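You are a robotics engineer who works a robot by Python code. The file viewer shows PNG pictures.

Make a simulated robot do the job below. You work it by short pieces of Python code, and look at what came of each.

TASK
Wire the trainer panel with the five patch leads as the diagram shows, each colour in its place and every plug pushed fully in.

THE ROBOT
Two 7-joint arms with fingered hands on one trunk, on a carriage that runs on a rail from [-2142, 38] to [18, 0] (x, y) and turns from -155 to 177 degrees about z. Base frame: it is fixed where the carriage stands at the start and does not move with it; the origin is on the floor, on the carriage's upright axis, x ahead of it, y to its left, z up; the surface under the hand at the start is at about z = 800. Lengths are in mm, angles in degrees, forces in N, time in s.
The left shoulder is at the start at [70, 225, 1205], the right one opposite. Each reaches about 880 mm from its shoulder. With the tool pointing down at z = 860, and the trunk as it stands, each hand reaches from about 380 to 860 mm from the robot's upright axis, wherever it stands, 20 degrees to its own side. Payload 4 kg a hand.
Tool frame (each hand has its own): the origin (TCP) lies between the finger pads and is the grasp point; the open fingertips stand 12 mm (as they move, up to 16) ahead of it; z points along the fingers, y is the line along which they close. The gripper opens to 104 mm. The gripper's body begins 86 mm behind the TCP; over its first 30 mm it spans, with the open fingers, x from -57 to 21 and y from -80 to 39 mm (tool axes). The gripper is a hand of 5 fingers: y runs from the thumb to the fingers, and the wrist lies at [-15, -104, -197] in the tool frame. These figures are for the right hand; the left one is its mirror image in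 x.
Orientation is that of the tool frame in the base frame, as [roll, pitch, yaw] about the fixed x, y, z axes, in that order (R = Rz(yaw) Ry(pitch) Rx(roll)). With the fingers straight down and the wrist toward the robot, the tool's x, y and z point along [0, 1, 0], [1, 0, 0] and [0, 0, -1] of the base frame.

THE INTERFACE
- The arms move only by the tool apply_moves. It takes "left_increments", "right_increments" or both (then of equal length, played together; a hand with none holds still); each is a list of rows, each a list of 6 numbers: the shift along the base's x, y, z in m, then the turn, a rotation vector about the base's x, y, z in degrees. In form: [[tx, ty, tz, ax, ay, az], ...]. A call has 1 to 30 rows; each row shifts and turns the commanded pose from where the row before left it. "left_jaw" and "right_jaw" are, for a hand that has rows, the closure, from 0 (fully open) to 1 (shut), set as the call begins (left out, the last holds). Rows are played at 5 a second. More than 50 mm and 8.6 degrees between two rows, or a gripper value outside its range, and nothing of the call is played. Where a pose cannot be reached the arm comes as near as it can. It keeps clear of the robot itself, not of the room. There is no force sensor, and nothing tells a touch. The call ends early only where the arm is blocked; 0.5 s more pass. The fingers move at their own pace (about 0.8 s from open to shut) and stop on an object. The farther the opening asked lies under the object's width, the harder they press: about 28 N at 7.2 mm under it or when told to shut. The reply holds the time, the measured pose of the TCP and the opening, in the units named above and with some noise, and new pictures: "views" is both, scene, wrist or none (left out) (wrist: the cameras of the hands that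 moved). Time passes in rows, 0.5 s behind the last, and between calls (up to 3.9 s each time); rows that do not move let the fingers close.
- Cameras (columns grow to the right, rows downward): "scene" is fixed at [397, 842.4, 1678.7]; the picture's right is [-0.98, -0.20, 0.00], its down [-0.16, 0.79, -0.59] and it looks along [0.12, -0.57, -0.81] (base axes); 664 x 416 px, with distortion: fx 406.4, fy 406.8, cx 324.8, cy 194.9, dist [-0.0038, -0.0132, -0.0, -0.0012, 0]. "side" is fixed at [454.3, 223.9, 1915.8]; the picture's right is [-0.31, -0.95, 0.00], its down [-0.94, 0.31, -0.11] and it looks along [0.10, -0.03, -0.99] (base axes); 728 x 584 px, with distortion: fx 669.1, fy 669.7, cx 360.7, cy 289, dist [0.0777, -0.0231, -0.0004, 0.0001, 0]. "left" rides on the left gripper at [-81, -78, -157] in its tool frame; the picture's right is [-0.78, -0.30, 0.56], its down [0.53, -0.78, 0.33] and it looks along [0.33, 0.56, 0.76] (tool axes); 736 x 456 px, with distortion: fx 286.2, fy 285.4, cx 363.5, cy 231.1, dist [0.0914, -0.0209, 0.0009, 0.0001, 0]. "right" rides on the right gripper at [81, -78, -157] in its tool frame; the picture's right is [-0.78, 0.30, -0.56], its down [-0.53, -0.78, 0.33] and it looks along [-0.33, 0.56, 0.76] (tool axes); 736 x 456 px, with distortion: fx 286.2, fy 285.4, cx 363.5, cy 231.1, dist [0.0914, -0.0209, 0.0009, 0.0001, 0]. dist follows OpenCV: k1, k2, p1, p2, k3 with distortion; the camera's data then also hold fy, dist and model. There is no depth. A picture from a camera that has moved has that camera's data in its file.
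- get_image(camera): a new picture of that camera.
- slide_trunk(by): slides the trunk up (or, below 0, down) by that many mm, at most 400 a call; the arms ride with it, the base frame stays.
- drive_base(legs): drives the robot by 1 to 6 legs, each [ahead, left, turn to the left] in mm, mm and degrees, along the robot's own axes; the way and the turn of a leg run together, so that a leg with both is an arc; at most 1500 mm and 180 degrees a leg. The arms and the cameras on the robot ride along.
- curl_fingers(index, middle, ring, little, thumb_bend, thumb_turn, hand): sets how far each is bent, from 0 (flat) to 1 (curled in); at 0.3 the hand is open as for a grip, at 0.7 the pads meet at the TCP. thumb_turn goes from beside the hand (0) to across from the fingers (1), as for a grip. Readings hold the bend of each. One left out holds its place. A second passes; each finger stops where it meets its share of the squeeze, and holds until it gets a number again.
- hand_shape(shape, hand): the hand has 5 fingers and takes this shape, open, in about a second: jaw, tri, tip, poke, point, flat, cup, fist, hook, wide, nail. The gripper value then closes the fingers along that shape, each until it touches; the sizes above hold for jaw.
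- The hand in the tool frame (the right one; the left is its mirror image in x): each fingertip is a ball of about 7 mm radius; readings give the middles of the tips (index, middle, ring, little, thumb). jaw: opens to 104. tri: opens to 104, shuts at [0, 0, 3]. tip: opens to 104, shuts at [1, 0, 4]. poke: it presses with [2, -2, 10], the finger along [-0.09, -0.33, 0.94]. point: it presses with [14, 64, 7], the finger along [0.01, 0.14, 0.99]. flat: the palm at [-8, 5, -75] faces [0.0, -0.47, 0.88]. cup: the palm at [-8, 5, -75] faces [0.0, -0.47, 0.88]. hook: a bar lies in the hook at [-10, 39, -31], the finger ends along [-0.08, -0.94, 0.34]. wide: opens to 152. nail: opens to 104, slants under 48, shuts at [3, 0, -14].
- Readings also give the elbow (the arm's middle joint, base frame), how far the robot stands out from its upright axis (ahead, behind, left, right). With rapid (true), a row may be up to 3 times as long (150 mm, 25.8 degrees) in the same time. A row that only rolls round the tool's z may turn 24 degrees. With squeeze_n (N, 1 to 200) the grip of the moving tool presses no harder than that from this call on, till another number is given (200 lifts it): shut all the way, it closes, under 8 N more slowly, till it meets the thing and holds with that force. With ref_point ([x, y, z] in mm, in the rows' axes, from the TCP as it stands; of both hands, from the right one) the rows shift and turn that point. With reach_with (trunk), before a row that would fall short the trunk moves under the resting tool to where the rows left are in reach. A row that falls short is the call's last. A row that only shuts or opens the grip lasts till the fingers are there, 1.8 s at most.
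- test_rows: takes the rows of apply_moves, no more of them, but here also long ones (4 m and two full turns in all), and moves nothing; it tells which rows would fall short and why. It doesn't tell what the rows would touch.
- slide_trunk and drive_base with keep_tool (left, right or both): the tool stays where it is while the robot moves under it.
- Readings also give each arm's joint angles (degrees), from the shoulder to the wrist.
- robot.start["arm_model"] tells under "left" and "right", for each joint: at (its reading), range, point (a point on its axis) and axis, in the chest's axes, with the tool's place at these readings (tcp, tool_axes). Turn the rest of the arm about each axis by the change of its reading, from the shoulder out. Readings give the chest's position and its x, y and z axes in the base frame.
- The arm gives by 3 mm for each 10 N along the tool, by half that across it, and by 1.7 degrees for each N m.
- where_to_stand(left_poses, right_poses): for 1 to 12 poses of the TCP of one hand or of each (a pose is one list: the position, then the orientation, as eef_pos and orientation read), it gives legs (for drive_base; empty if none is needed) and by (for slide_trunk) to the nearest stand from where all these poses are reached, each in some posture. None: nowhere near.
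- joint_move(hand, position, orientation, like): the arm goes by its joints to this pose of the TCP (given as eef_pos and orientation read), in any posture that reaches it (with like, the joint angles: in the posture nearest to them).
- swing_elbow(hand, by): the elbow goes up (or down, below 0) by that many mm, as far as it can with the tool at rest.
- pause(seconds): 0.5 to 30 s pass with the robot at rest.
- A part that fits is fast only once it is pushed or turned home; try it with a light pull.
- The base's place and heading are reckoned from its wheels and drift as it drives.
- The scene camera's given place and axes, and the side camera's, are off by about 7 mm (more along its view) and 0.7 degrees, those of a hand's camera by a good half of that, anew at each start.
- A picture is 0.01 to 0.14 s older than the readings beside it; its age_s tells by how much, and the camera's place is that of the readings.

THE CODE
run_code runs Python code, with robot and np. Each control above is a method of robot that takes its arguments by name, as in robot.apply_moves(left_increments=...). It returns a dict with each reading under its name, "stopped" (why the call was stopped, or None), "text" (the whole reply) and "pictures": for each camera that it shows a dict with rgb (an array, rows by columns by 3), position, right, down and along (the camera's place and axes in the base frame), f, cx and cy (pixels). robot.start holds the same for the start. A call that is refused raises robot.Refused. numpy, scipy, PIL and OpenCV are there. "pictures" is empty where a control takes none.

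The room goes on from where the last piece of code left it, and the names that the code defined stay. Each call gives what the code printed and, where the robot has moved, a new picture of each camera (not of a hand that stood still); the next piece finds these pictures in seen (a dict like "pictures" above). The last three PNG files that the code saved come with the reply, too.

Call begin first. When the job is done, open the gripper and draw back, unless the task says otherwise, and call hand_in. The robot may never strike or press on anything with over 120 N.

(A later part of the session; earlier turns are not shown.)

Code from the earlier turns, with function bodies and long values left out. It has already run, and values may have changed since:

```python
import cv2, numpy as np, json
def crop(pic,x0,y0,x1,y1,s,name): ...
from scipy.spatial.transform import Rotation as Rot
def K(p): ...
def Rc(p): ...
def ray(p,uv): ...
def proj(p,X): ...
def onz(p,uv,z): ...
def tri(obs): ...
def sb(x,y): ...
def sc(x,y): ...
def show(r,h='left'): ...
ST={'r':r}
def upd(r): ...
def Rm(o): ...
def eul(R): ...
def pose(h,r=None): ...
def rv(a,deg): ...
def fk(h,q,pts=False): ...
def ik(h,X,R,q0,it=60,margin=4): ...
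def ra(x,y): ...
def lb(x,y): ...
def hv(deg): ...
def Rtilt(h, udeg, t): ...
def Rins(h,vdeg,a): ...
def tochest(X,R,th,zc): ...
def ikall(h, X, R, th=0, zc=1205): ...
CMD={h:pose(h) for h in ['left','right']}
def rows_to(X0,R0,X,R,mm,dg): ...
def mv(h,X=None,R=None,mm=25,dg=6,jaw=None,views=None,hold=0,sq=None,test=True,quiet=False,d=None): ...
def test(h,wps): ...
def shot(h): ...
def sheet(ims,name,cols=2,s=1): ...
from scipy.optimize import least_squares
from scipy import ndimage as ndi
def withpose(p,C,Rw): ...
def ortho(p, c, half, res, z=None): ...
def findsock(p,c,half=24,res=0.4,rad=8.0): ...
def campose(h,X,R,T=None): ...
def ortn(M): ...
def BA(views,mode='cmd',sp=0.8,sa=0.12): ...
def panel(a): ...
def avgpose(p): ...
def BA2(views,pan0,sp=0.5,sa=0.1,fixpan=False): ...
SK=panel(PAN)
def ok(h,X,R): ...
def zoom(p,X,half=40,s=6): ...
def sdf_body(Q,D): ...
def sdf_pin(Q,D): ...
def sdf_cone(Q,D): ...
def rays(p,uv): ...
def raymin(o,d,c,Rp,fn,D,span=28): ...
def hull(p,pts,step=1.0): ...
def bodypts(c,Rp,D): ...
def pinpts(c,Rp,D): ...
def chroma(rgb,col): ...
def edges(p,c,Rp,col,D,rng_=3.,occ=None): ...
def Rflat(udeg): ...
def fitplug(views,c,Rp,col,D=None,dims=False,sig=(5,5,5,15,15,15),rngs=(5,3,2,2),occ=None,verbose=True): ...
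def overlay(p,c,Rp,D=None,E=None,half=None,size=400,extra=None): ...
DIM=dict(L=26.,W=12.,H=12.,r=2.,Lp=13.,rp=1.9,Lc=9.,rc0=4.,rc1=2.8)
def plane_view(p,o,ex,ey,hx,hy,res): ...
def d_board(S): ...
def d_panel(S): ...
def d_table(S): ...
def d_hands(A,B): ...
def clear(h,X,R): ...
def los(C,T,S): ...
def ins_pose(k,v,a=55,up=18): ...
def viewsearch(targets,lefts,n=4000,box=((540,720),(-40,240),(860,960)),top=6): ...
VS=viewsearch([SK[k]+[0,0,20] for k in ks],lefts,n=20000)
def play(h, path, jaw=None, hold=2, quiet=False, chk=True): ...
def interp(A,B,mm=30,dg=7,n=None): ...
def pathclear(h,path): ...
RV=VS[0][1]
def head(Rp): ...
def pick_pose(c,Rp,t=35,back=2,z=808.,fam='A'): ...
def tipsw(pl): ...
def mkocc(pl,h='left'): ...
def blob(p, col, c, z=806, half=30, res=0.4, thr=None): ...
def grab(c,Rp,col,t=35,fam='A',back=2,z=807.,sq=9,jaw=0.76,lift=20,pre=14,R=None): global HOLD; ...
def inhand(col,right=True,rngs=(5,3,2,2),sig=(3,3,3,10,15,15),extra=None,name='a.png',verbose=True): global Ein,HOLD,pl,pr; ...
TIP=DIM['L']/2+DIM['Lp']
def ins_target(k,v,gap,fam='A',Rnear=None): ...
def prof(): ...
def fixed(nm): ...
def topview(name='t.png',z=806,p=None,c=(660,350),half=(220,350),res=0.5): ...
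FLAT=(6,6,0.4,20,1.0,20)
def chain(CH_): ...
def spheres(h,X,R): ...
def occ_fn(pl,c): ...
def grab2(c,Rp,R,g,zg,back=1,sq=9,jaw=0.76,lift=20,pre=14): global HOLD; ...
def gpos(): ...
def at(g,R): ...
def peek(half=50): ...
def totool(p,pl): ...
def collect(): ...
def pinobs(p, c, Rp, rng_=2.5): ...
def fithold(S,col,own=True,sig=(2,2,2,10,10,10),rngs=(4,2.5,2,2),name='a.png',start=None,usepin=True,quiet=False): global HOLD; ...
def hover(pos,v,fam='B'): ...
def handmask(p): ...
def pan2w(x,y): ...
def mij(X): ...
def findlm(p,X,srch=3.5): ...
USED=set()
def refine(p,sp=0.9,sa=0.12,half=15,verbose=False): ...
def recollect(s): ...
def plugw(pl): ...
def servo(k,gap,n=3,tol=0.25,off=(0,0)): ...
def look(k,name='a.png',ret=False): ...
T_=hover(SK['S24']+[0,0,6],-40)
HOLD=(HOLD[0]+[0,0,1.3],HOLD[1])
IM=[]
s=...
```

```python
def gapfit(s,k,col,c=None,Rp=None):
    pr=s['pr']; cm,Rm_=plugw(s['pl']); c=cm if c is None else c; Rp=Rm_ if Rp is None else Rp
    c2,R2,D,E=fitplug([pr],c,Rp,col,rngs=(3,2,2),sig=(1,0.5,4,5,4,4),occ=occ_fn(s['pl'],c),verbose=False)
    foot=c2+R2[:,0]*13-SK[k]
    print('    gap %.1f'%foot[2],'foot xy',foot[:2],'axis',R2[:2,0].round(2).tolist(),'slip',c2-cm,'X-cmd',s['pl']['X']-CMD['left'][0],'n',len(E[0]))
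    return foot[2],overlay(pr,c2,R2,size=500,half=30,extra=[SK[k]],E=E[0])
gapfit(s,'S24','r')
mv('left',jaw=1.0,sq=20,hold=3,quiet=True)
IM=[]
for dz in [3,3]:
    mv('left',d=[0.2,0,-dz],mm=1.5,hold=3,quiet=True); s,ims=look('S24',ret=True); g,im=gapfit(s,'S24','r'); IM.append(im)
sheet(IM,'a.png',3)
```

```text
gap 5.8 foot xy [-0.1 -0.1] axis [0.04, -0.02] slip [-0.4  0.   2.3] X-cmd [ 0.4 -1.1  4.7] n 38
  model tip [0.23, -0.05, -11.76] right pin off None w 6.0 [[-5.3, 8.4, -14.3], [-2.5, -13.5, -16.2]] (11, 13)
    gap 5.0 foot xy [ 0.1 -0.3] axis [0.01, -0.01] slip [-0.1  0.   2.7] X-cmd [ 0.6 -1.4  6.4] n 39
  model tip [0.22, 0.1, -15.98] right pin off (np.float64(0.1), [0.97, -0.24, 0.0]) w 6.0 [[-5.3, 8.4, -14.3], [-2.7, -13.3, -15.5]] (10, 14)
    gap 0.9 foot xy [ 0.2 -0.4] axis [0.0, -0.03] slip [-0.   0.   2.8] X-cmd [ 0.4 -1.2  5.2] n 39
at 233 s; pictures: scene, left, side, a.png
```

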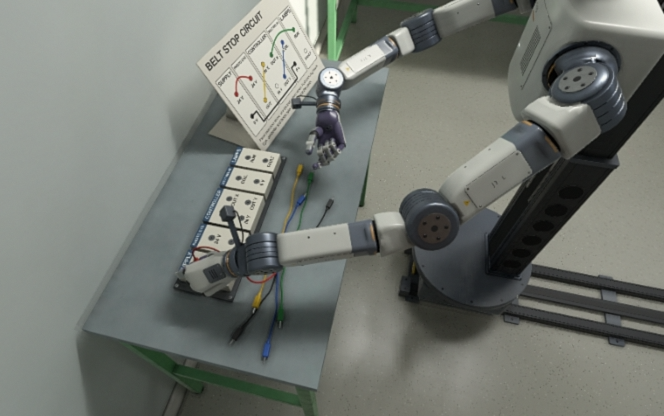

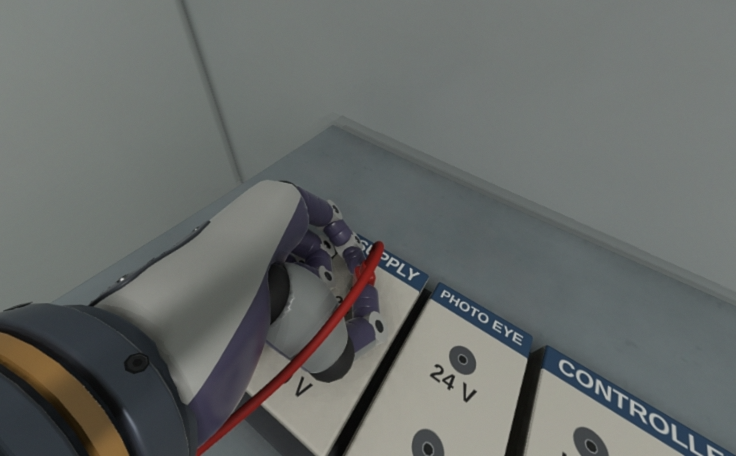

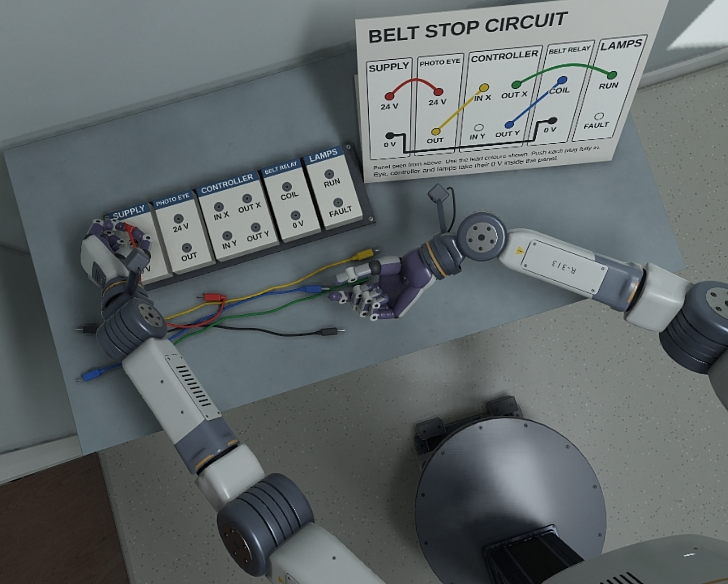

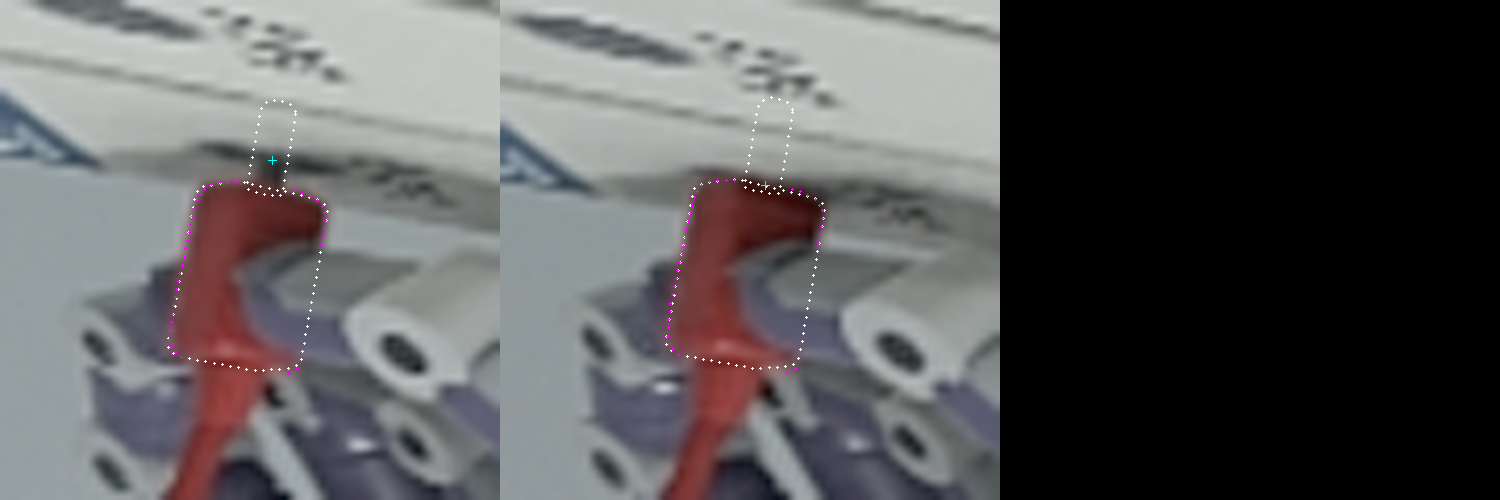

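```python
IM=[]
mv('left',d=[0,0,-2.5],mm=1.3,hold=3,quiet=True); s=collect(); g,im=gapfit(s,'S24','r'); IM.append(im)
dz=s['pl']['X'][2]-CMD['left'][0][2]+0.7
mv('left',d=[0,0,dz+1.0],mm=2,hold=3,quiet=True); s=collect(); g,im=gapfit(s,'S24','r'); IM.append(im)
mv('left',d=[0,0,1.0],mm=2,hold=3,quiet=True); s=collect(); g,im=gapfit(s,'S24','r'); IM.append(im)
sheet(IM,'a.png',3)
```

```text
gap 0.8 foot xy [ 0.1 -0.5] axis [-0.0, -0.03] slip [-0.2  0.   3. ] X-cmd [ 0.5 -1.4  7.5] n 38
    gap 0.7 foot xy [ 0.2 -0.4] axis [-0.0, -0.02] slip [-0.1 -0.   2.1] X-cmd [ 0.5 -1.3 -1. ] n 39
    gap 0.7 foot xy [ 0.9 -0.4] axis [0.0, -0.02] slip [ 0.4 -0.   2. ] X-cmd [ 0.6 -1.4 -1.8] n 40
at 237 s; pictures: scene, side, a.png
```

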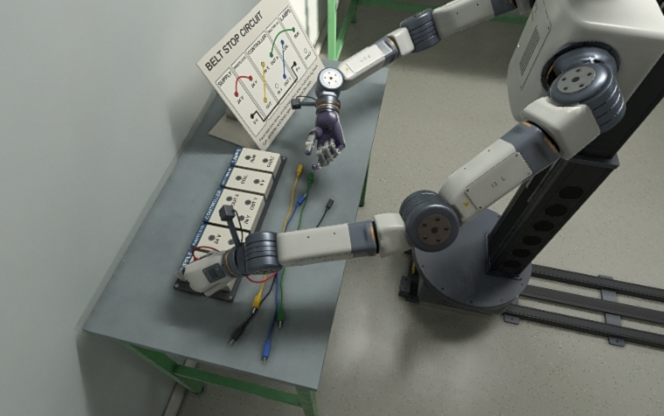

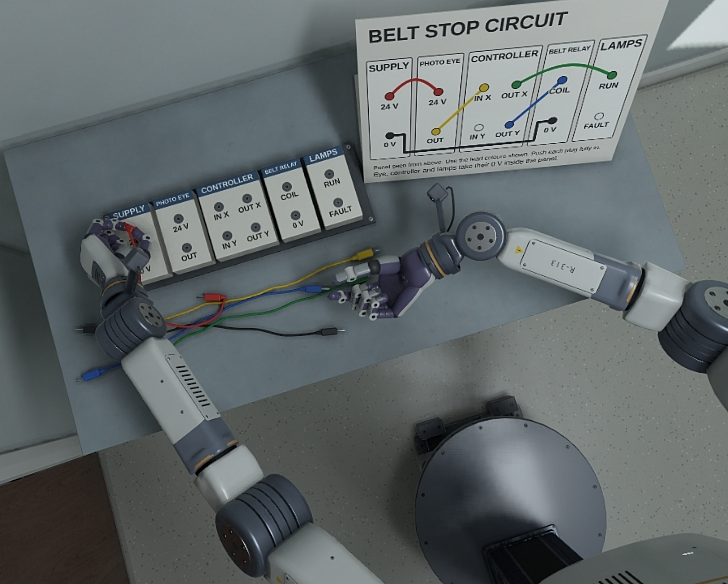

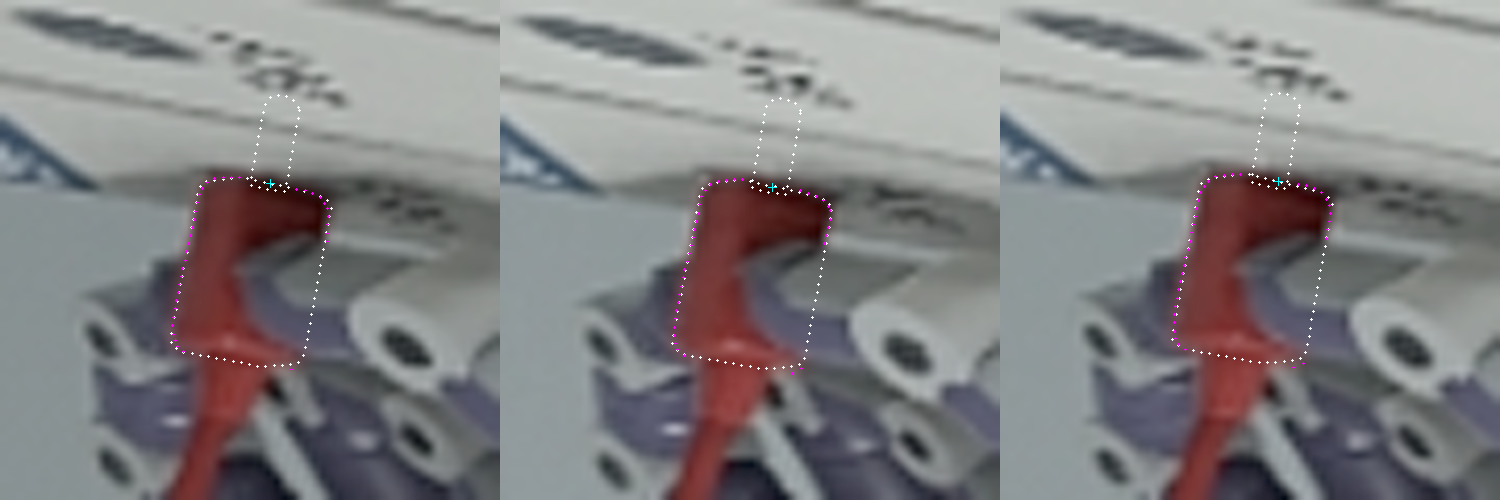

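```python
mv('left',d=[0,0,-1.2],hold=1,quiet=True)
mv('left',jaw=0.72,hold=5,quiet=True)
Rl=CMD['left'][1]
mv('left',d=-Rl[:,2]*35,mm=8,hold=1,quiet=True)
mv('left',d=[-20,50,60],mm=12,hold=2,quiet=True)
USED.add('S24')
mv('right',VS[0][0]+[-70,-200,0],RV)
mv('left',[620,620,1000],Rtilt('left',-70,0),hold=3)
ps=topview(); pl=refine(shot('left'),verbose=True)
```

```text
right at [508.6  67.2 951.9] err [-0.1 -3.7 -1.6] ang 0.36 w 25.3 q [ 49  32 -67  90 -56  49 -49] el [ 299 -390 1020] zc 1205.7
left at [621.1 618.6 997.1] err [ 1.1 -1.4 -2.9] ang 0.2 w 30.1 q [ 52  61 -26  64  54 -70   8] el [ 220  516 1112] zc 1205.7
refine left 3 socks 12 marks; X [621.5 618.7 997.5] X-cmd [ 1.5 -1.3 -2.5] d [-0.22, 0.71, -0.14, 0.02, -0.02, 0.1] rms px 0.04
at 247 s; pictures: scene, right, left, side, t.png
```

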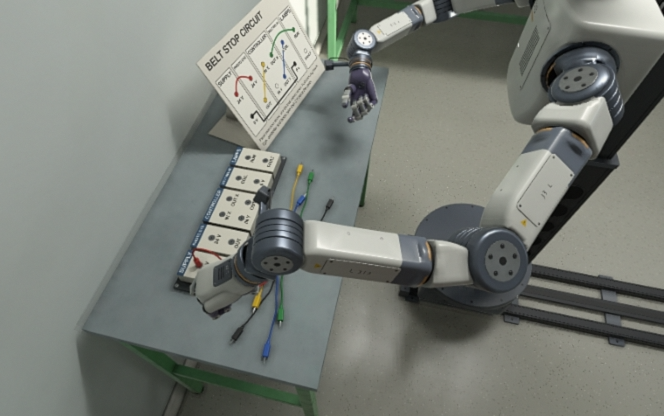

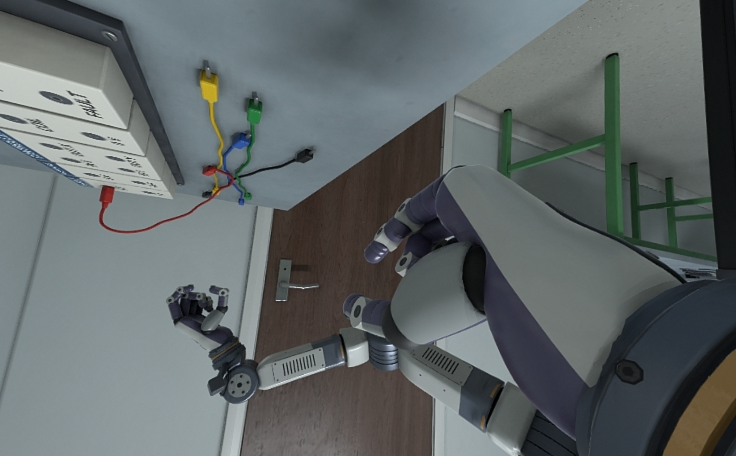

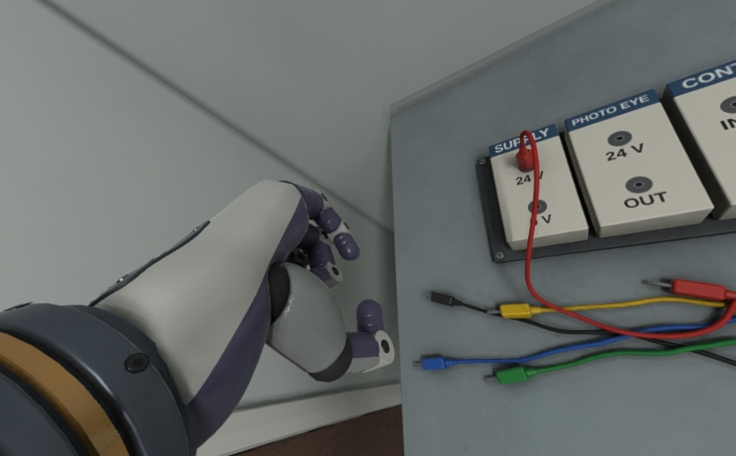

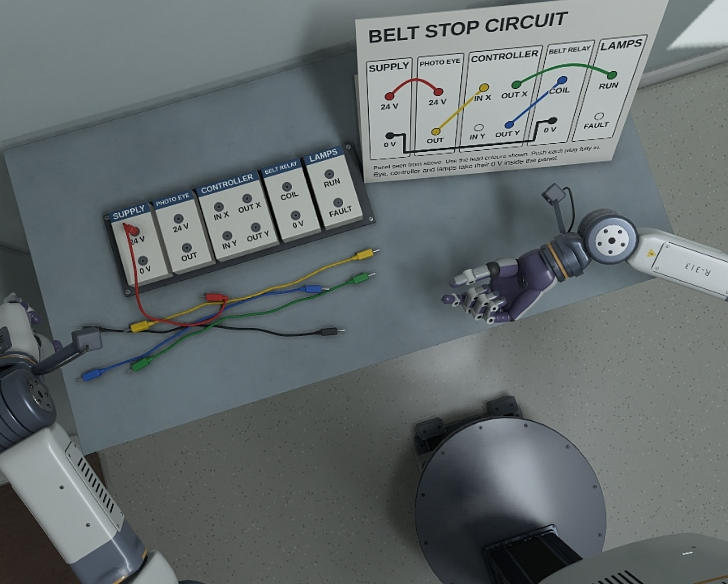

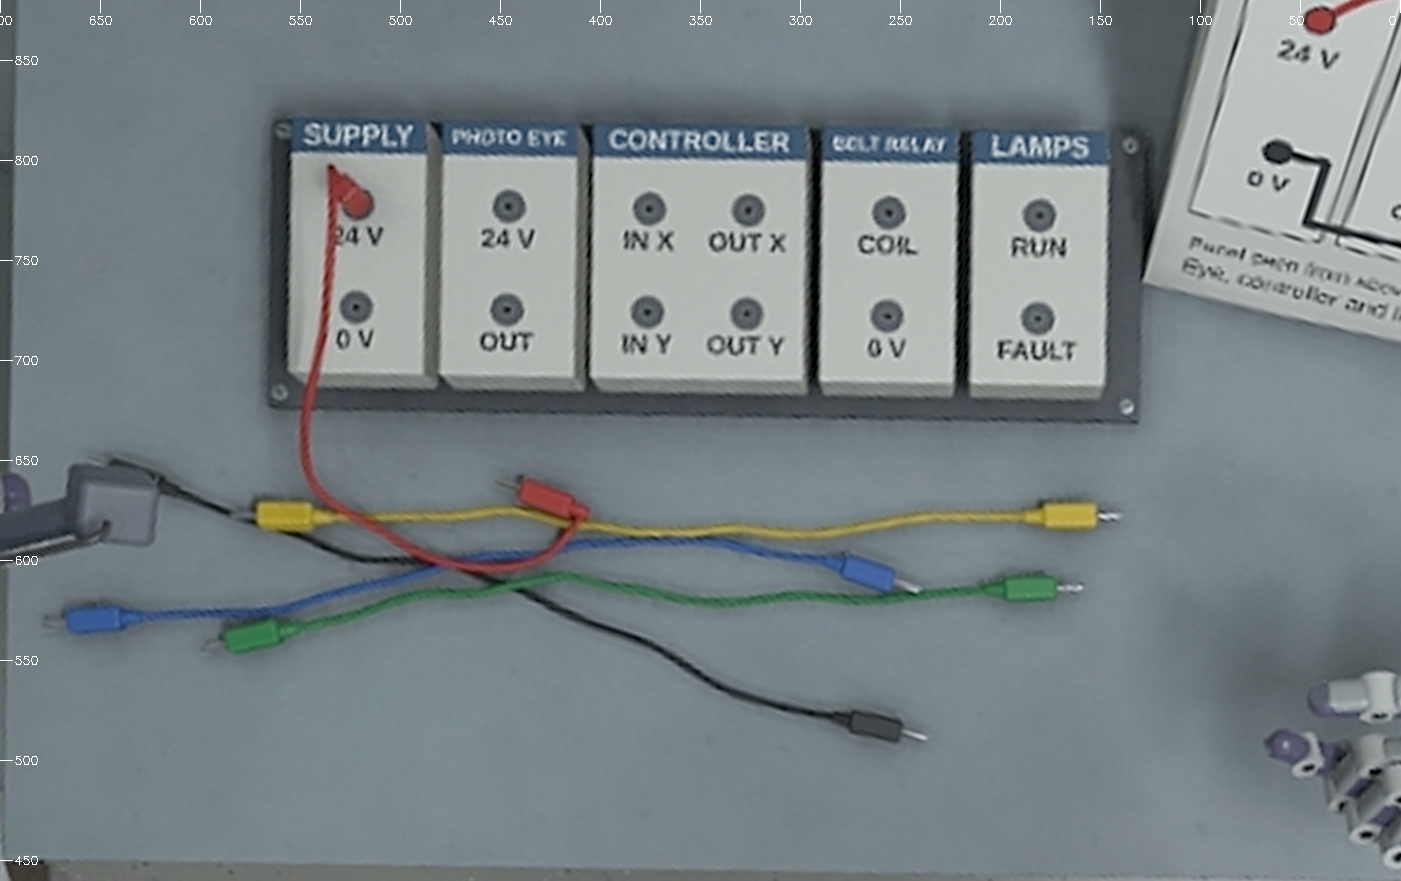

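```python
mv('left',[640,540,960],Rtilt('left',-75,0),hold=3); p1=refine(shot('left'),verbose=True)
mv('left',[690,520,990],Rtilt('left',-110,-15),hold=3); p2=refine(shot('left'),verbose=True)
m,hd=blob(p1,'r',[631,428],z=808,half=28); print(m,hd)
c,Rp,D,E=fitplug([p1,p2,ps],m,Rflat(hd),'r',rngs=(5,3,2,2),sig=(5,5,3,25,8,15))
sheet([overlay(p,c,Rp,E=e,size=600,half=60) for p,e in zip([p1,p2],E)],'a.png',2)
sheet([ortho(p,[620,430,804],(70,90),0.25)[0] for p in [p1,p2]],'b.png',2)
```

```text
left at [640.1 538.3 958.9] err [ 0.1 -1.7 -1.1] ang 0.32 w 30.1 q [ 48  58 -30  72  52 -68  15] el [ 224  505 1091] zc 1205.8
refine left 7 socks 26 marks; X [641.1 538.4 958. ] X-cmd [ 1.1 -1.6 -2. ] d [0.2, 0.67, -0.9, 0.01, -0.05, -0.07] rms px 0.03
left at [691.7 516.8 989.5] err [ 1.7 -3.2 -0.5] ang 0.27 w 30.1 q [ 59  51 -34  61  61 -66 -30] el [ 269  480 1105] zc 1205.8
refine left 7 socks 29 marks; X [691.3 518.  989.4] X-cmd [ 1.3 -2.  -0.6] d [-0.68, 1.76, -0.03, 0.03, 0.01, -0.08] rms px 0.03
[630.2 425.5 808. ] 68.25126725620576
r c [632.7 426.9 797.6] head 70.9 pitch 2.9 roll -7.1 n [84, 85, 36] mad px 0.07
at 251 s; pictures: scene, left, side, a.png, b.png
```

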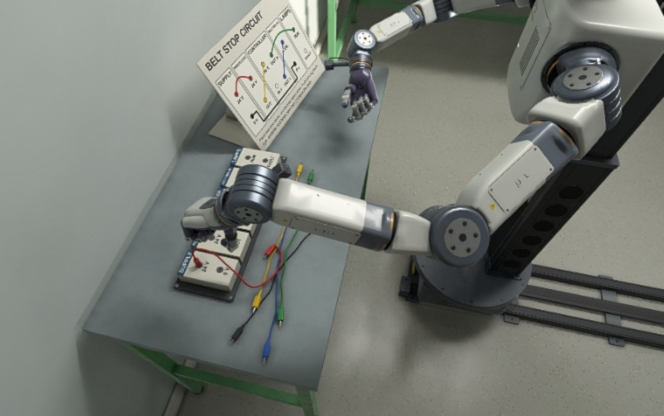

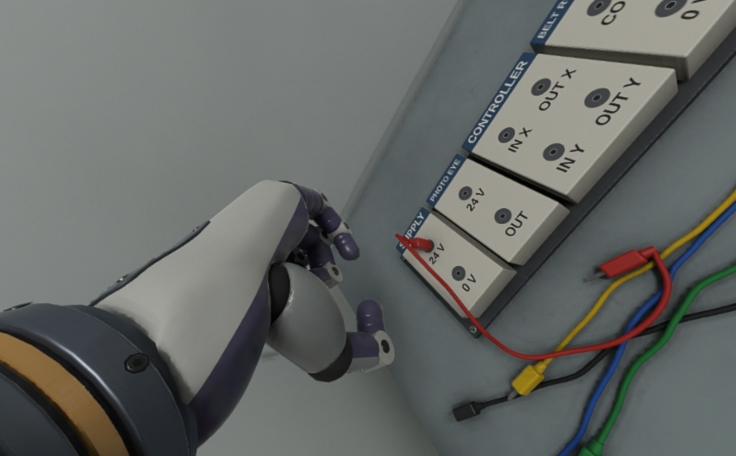

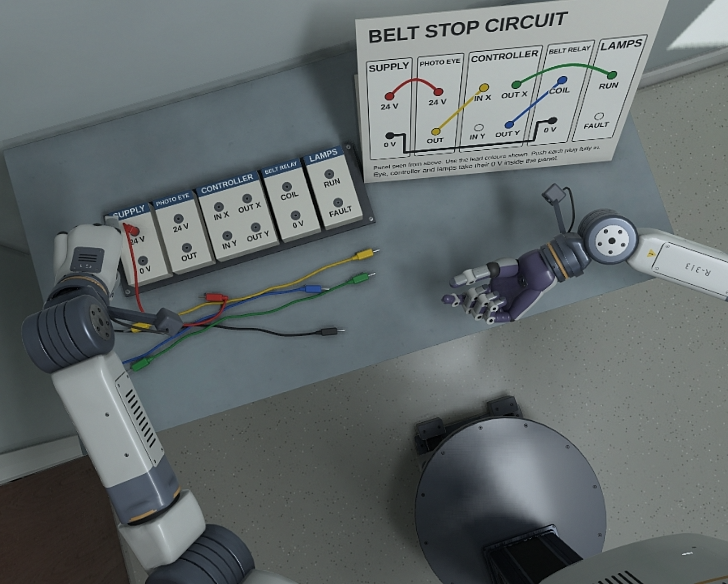

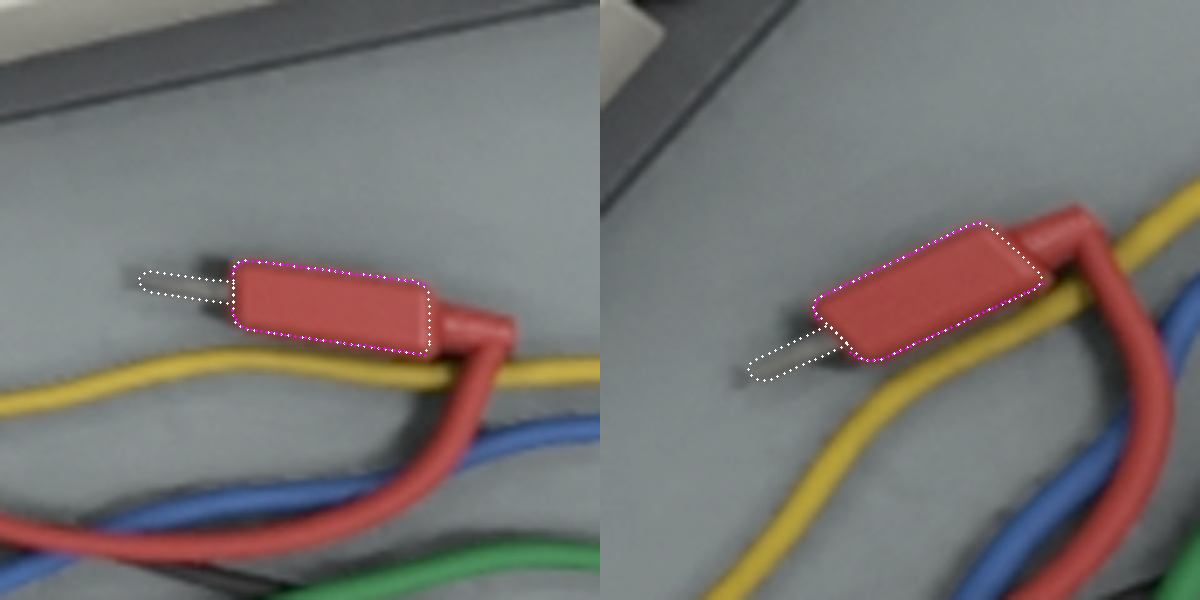

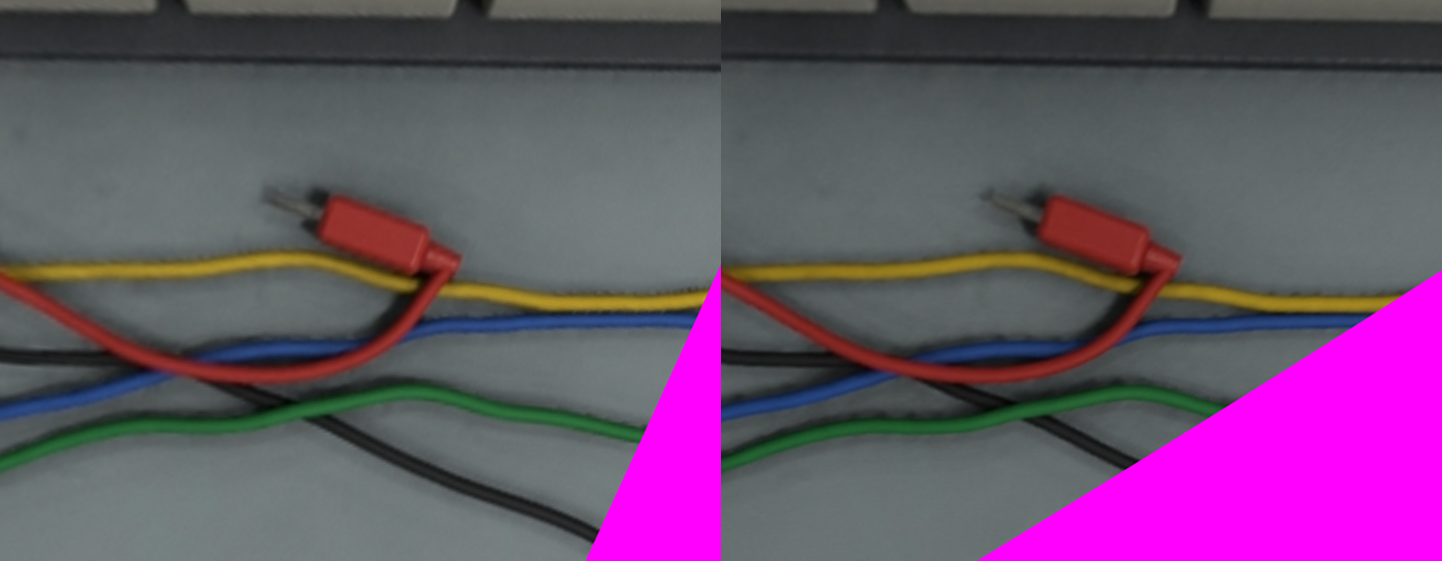

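```python
def cord3d(col,views,zr=(800,960),box=None,step=2.,thr=None):
    # space carving on the colour
    thr=thr if thr is not None else {'r':22,'g':12,'b':18,'y':28,'k':-55}[col]
    box=box or ((450,900),(0,700))
    g=np.stack(np.meshgrid(np.arange(*box[0],step),np.arange(*box[1],step),np.arange(zr[0],zr[1],step),indexing='ij'),-1).reshape(-1,3)
    for p in views:
        F=chroma(p['rgb'],col); Xc=(g-p['position'])@Rc(p).T; xn=Xc[:,:2]/Xc[:,2:]; r2=(xn**2).sum(1); f=1+p['dist'][0]*r2+p['dist'][1]*r2**2
        u=xn[:,0]*f*p['f']+p['cx']; v=xn[:,1]*f*p['fy']+p['cy']
        ins=(Xc[:,2]>10)&(r2<2.6)&(u>0)&(v>0)&(u<F.shape[1]-1)&(v<F.shape[0]-1)
        val=ndi.map_coordinates(F,[np.where(ins,v,0),np.where(ins,u,0)],order=1)
        g=g[ins&(val>thr)]
    return g
def trace(g,start,step=15,n=40):
    pts=[np.array(start,float)]; rem=g.copy()
    for i in range(n):
        d=np.linalg.norm(rem-pts[-1],axis=1); sh=rem[(d>step-3)&(d<step+3)]; rem=rem[d>step-3]
        if len(sh)==0: break
        m=np.median(sh,0); sh=sh[np.linalg.norm(sh-m,axis=1)<12]
        if len(sh)==0: break
        pts.append(sh.mean(0))
    return np.array(pts)
mv('left',[560,640,1020],Rtilt('left',-60,0),hold=3); p3=refine(shot('left'),verbose=True)
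ps=fixed('side'); pc=fixed('scene'); pr=refine(shot('right'),verbose=True)
g=cord3d('r',[p1,p2,ps,pr],box=((560,800),(380,580)),step=1.5); print(len(g))
T=trace(g,[623,407,807],12); print(T.round().astype(int).tolist())
```

```text
left at [ 560.9  637.3 1018.5] err [ 0.9 -2.7 -1.5] ang 0.14 w 30.1 q [ 43  73 -26  77  58 -71  25] el [ 152  548 1137] zc 1204.1
refine left 3 socks 10 marks; X [ 561.6  637.5 1018.3] X-cmd [ 1.6 -2.5 -1.7] d [0.38, 0.94, -0.49, 0.14, -0.03, 0.1] rms px 0.04
refine right 6 socks 3 marks; X [509.3  67.2 953.4] X-cmd [ 0.6 -3.8 -0.1] d [0.88, -0.59, 0.12, -0.0, 0.0, -0.02] rms px 0.08
15487
[[623, 407, 807], [624, 416, 808], [628, 425, 807], [630, 434, 806], [623, 437, 807], [623, 438, 806], [626, 446, 803], [624, 457, 804], [622, 468, 807], [621, 476, 811], [620, 482, 819], [620, 490, 823], [620, 499, 818], [617, 507, 814], [620, 515, 812], [621, 524, 814], [622, 532, 818], [622, 542, 814], [621, 550, 809], [622, 559, 809], [622, 567, 806], [624, 564, 817], [624, 553, 821], [624, 542, 825], [628, 532, 831], [622, 523, 826], [618, 513, 824], [619, 502, 828], [610, 499, 816], [621, 496, 809], [623, 492, 802], [623, 481, 802], [621, 486, 810]]
at 253 s; pictures: scene, left, side
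```

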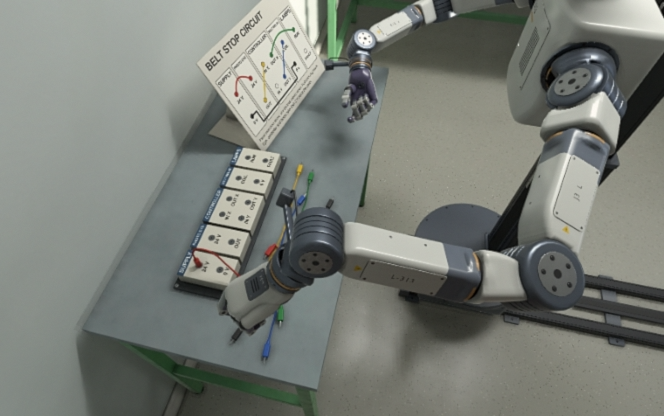

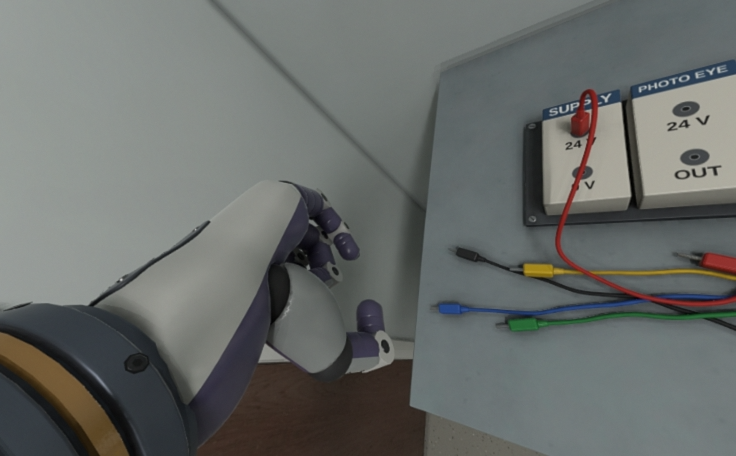

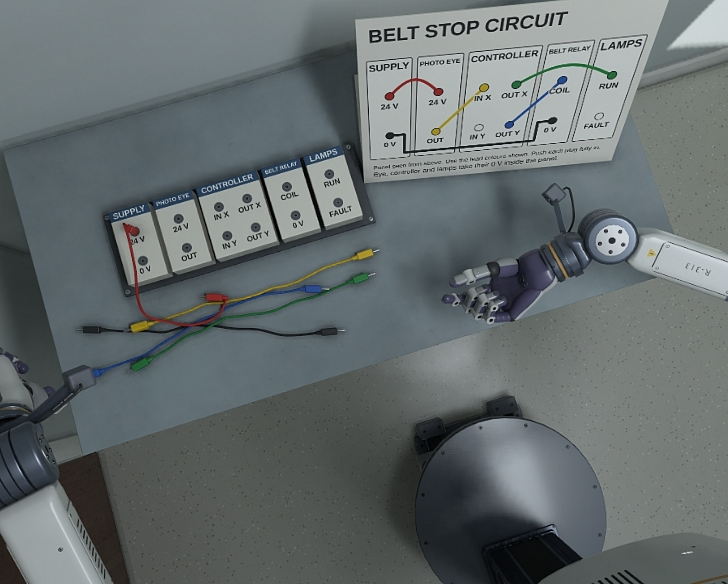

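```python
def chroma(rgb,col):
    f=rgb.astype(float); R_,G_,B_=f[...,0],f[...,1],f[...,2]
    if col=='r': return R_-np.maximum(G_,B_)
    if col=='g': return G_-np.maximum(R_,B_)
    if col=='b': return B_-np.maximum(R_,G_)
    if col=='y': return np.minimum(R_,G_)-B_
    return -(R_+G_+B_)/3
g=cord3d('r',[p1,p2,ps,pr],box=((560,800),(380,580)),step=1.5,thr=25); print(len(g))
T=trace(g[np.linalg.norm(g-[631,426,806],axis=1)>19],[623,407,807],12); print(T.round().astype(int).tolist())
import matplotlib
print('mpl ok')
```

```text
6891
[[623, 407, 807], [614, 415, 807], [605, 423, 807], [599, 433, 808], [597, 444, 810], [596, 455, 806], [597, 466, 806], [599, 476, 809], [602, 487, 810], [607, 497, 812], [613, 507, 815], [618, 516, 819], [622, 525, 822], [627, 530, 831], [635, 535, 838], [643, 536, 846], [651, 534, 855], [657, 530, 865], [666, 527, 872], [675, 523, 879], [684, 519, 885], [694, 515, 891], [702, 512, 898], [711, 509, 906], [721, 506, 911], [733, 504, 914], [744, 503, 914], [756, 505, 911], [765, 507, 904], [768, 510, 893], [769, 512, 881], [767, 511, 870], [767, 512, 860], [768, 513, 851], [774, 520, 851], [771, 517, 848], [765, 509, 845], [762, 505, 855], [760, 503, 866], [763, 504, 876]]
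Traceback (most recent call last):
  File "code46", line 10, in <module>
    import matplotlib
ModuleNotFoundError: No module named 'matplotlib'
at 253 s; pictures: none, as the robot has not moved
```

```python
c,Rp,D,E=fitplug([p1,p2,ps],[630.5,426,806],Rflat(70),'r',rngs=(4,2,2),sig=(5,5,.2,25,1,15))
upd(robot.hand_shape(shape='tip',hand='left'))
GT=np.array([0,0,3.8])
R=Rtilt('left',head(Rp)+180,0)
Xh=c+[0,0,130]; path=interp(CMD['left'],(Xh,R)); print(pathclear('left',path),clear('left',c+[0,0,7.5],R)); play('left',path,jaw=0.8,hold=1)
grab2(c,Rp,R,GT,809.3,back=0,sq=18,jaw=0.8,lift=22)
pl=refine(shot('left')); pr=refine(shot('right')); ps=fixed('side')
sheet([zoom(pl,pl['X'],60,5)[0],zoom(pr,pl['X'],40,7.5)[0]],'a.png')
```

```text
r c [632.  426.7 800.9] head 70.2 pitch 0.2 roll -7.1 n [84, 86, 36] mad px 0.07 
{'table': 120, 'panel': 83, 'board': 317, 'other': 303} {'table': -3, 'panel': -4, 'board': 287, 'other': 271}
left at [634.9 424.4 927.2] err [ 2.9 -2.3 -3.7] ang 0.32 w 18.4 q [ 45  55 -32  78  70 -66 -14] zc 1204.1
pose error [ 0.7 -2.4 -1.2] socks 28
down   18.4 [-0.4, 16.9, 4.5] [-0.6, -17.7, 2.6]
  z short by 0.6
closed 0.5 [-0.8, 10.1, 5.0] [0.9, -9.8, 2.6]
lifted 0.5 [-0.8, 10.1, 5.0] [0.9, -9.8, 2.6]
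at 264 s; pictures: scene, left, side, a.png
```

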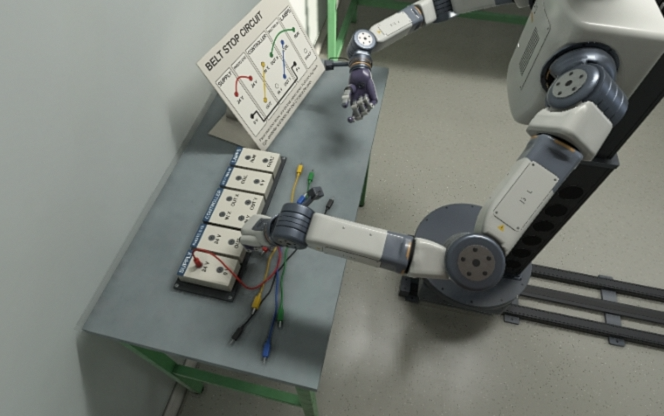

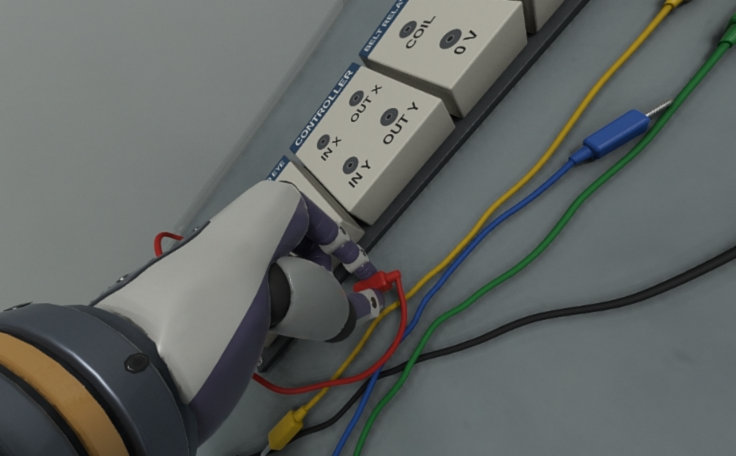

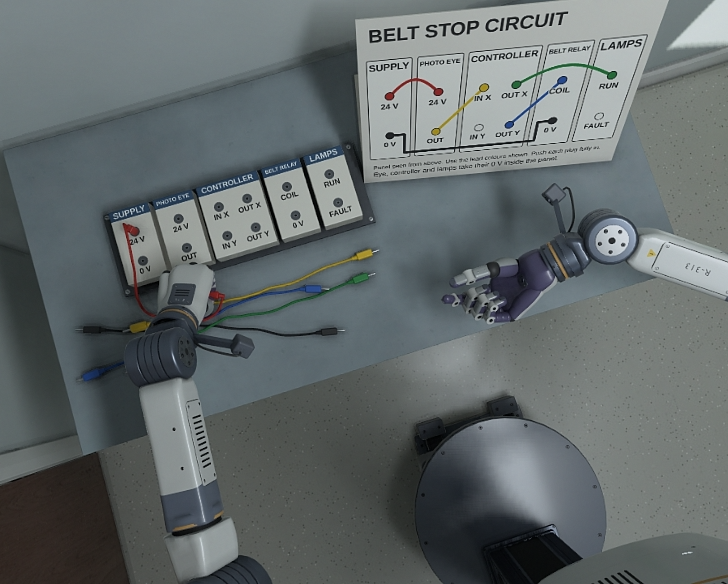

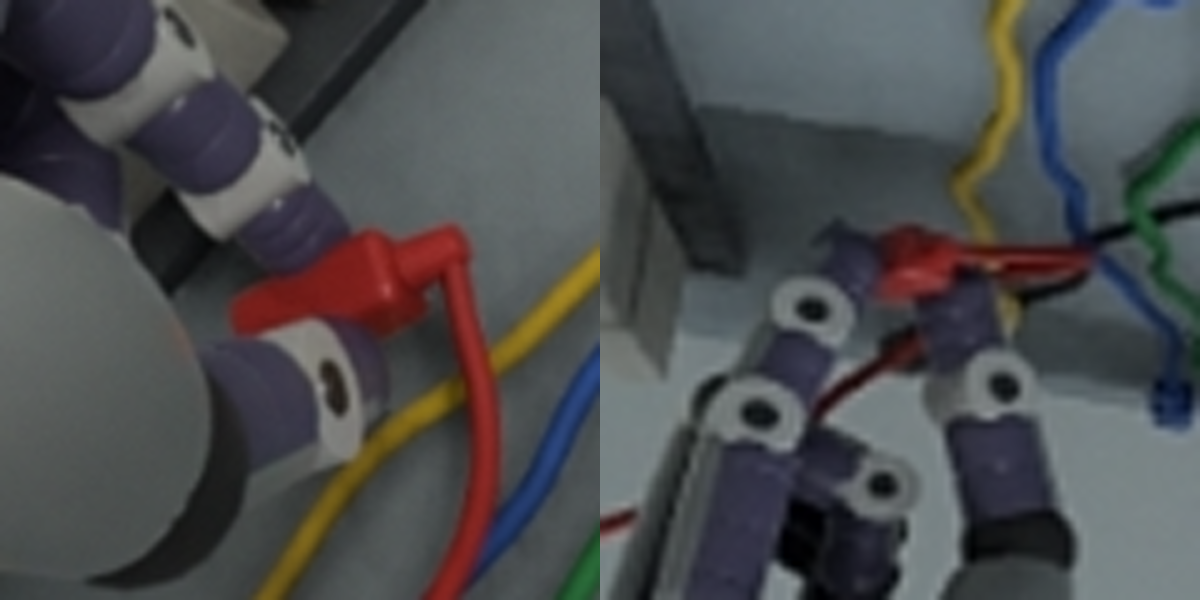

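```python
def robust_ls(fd,fp,a,scale=1.5,h=0.02,nfev=15):
    def res(a):
        r=fd(a)/scale; return np.r_[scale*np.sign(r)*np.sqrt(np.log1p(r*r)),fp(a)]
    return least_squares(res,a,jac=lambda a:np.array([(res(a+e*h)-res(a-e*h))/(2*h) for e in np.eye(len(a))]).T,max_nfev=nfev)
def fitplug(views,c,Rp,col,D=None,sig=(5,5,5,15,15,15),rngs=(5,3,2,2),occ=None,verbose=True):
    D=D or DIM; c0=np.array(c,float); R0=Rp; a=np.zeros(7); sg=np.r_[sig,0.2]
    un=lambda a:(c0+a[:3],R0@Rot.from_rotvec(a[3:6],degrees=True).as_matrix())
    for rg in rngs:
        c,Rp=un(a); E=[edges(p,c,Rp,col,D,rg,occ) for p in views]; RS=[(p['position'],rays(p,e),np.linalg.norm(p['position']-c)/p['f']) for p,e in zip(views,E) if len(e)]
        if not RS: print('no edges'); break
        def fd(a):
            c,Rp=un(a); return np.concatenate([(raymin(o,d,c,Rp,sdf_body,D)/m-a[6])/0.3 for o,d,m in RS])
        f=robust_ls(fd,lambda a:2*a/sg,a); a=f.x
    c,Rp=un(a)
    if verbose: print(col,'c',c,'head %.1f pitch %.1f roll %.1f'%(np.degrees(np.arctan2(Rp[1,0],Rp[0,0])),np.degrees(np.arcsin(Rp[2,0])),np.degrees(np.arcsin(Rp[2,1]))),'n',[len(e) for e in E],'bias %.2f'%a[6])
    return c,Rp,D,E
def held(lo=1e-9):
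    t=np.array(ST['r']['left_fingertips']); d=np.linalg.norm(t[0]-t[4]); return round(float(d),1)
R=Rtilt('left',-90,0)
for X in [[640,420,900],[730,350,905],[790,275,905]]:
    play('left',interp(CMD['left'],(np.array(X,float),R),mm=10,dg=4),hold=1); print(held())
    if held()<15: break
ps=topview(z=860)
```

```text
left at [640.2 417.  899.4] err [ 0.2 -3.  -0.6] ang 0.37 w 0.5 q [ 41  53 -33  83  52 -63  14] zc 1204.3
20.1
left at [731.5 348.1 903.7] err [ 1.5 -1.9 -1.3] ang 0.46 w 0.5 q [ 55  35 -39  63  44 -64  12] zc 1204.3
20.1
left at [791.3 274.3 905.4] err [ 1.3 -0.7  0.4] ang 0.46 w 0.5 q [ 65  20 -42  43  39 -60  11] zc 1204.3
20.1
at 271 s; pictures: scene, left, side, t.png
```

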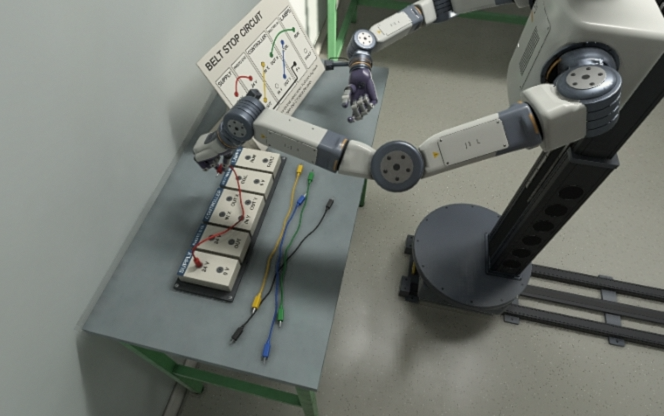

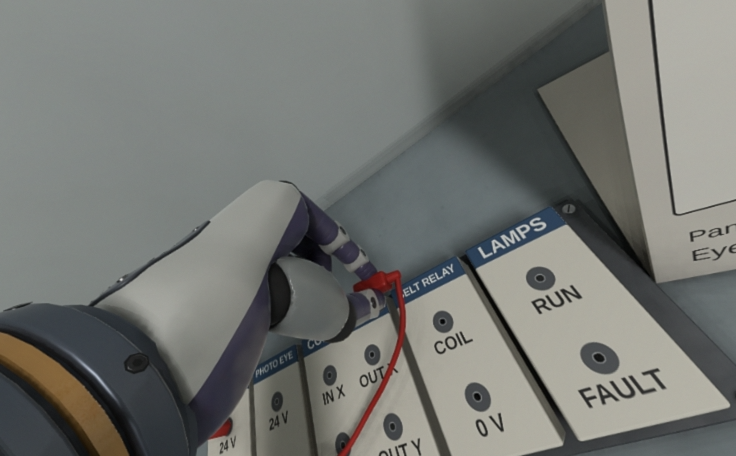

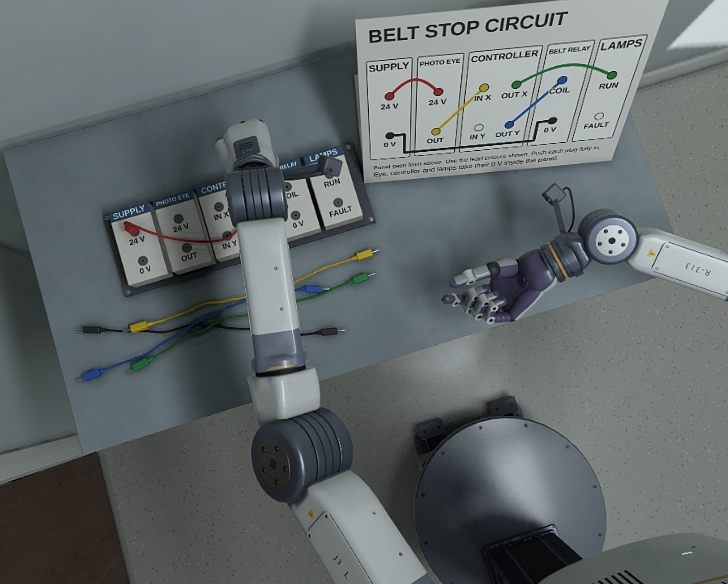

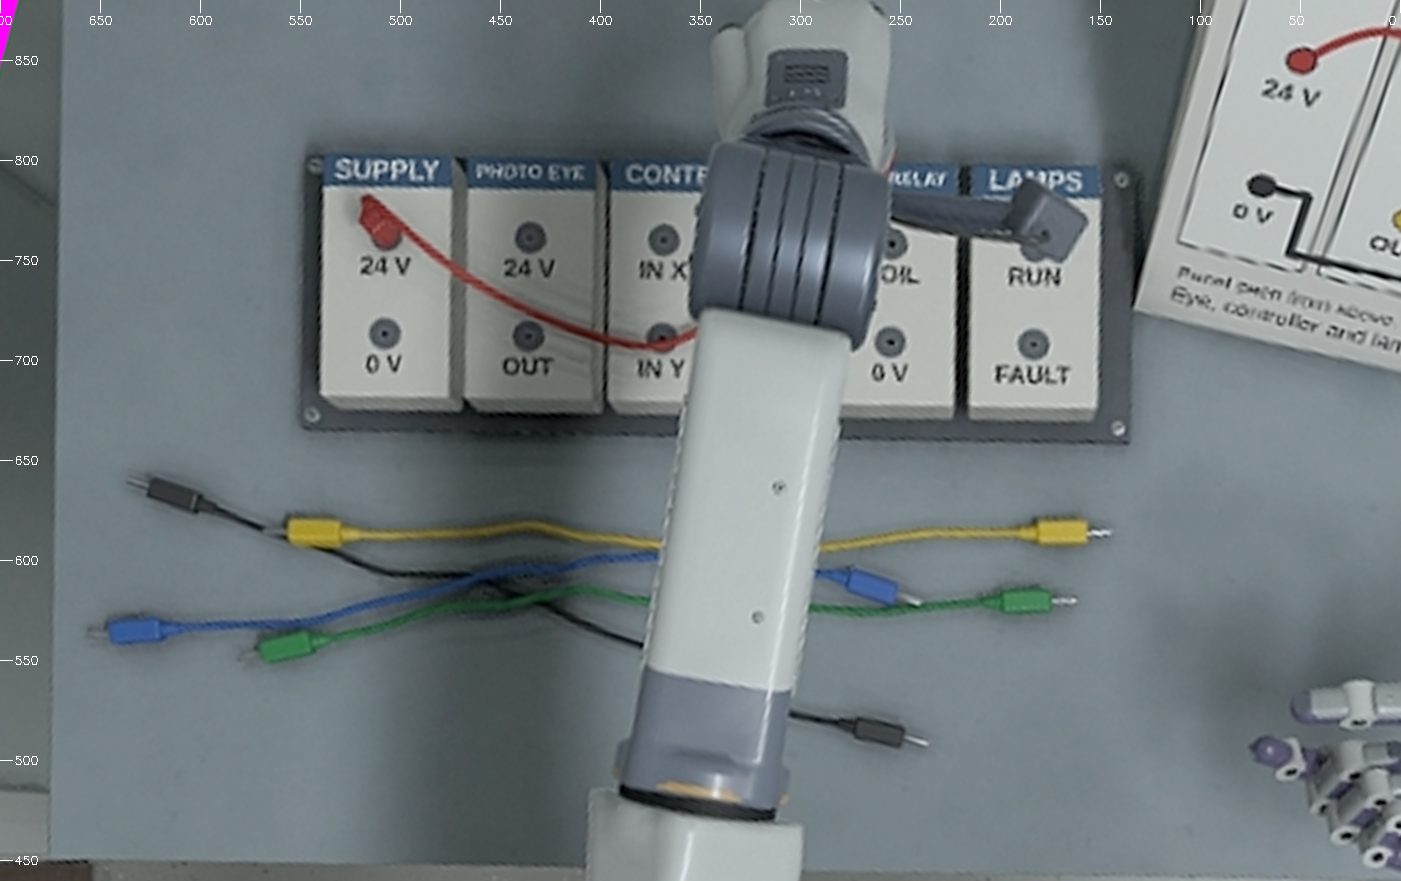

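```python
R=Rtilt('left',-90,0)
for X in [[735,275,890],[742,346,868]]:
    play('left',interp(CMD['left'],(np.array(X,float),R),mm=10,dg=4),hold=2); print(held())
pl=refine(shot('left'),verbose=True); e=pl['X']-CMD['left'][0]
mv('left',np.array([742,346,841.7+9.6+3.8])-e,mm=4,hold=2); mv('left',jaw=0.76,hold=5,quiet=True)
mv('left',d=[0,0,40],mm=8,hold=1,quiet=True)
mv('left',[700,440,950],Rtilt('left',-85,0),hold=3); p1=refine(shot('left'),verbose=True)
m,hd=blob(p1,'r',[742,346],z=848,half=30); print(m,hd)
c,Rp,D,E=fitplug([p1],m-[0,0,.3],Rflat(hd),'r',rngs=(5,3,2,2),sig=FLAT)
sheet([overlay(p1,c,Rp,E=E[0],size=600,half=60),ortho(p1,[742,360,845],(75,100),0.25)[0]],'a.png',2)
```

```text
left at [736.8 272.8 887.6] err [ 1.8 -2.2 -2.4] ang 0.54 w 0.0 q [ 55  29 -42  65  37 -65  21] zc 1206.4
20.1
left at [744.6 343.6 865.6] err [ 2.6 -2.4 -2.4] ang 0.49 w 0.0 q [ 55  32 -40  56  43 -58  10] zc 1206.4
20.1
refine left 7 socks 22 marks; X [744.  343.7 866.1] X-cmd [ 2.  -2.3 -1.9] d [-0.42, 0.96, -0.02, 0.04, 0.02, 0.17] rms px 0.03
left at [740.7 346.3 856.3] err [ 0.7 -2.  -0.7] ang 0.49 w 0.0 q [ 54  32 -40  56  43 -57  10] el [ 318  395 1042] zc 1206.4
left at [701.5 437.7 948.2] err [ 1.5 -2.3 -1.8] ang 0.41 w 27.0 q [ 55  45 -35  67  49 -68  11] el [ 282  456 1078] zc 1203.3
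refine left 7 socks 25 marks; X [701.8 437.7 948.3] X-cmd [ 1.8 -2.3 -1.7] d [-0.63, 0.16, 0.25, 0.02, 0.07, 0.13] rms px 0.04
[742.1 346.2 848. ] 85.23830986318558
r c [742.  347.2 847.7] head 85.6 pitch -0.1 roll -13.4 n [74] bias -0.05
at 282 s; pictures: scene, left, side, a.png
```

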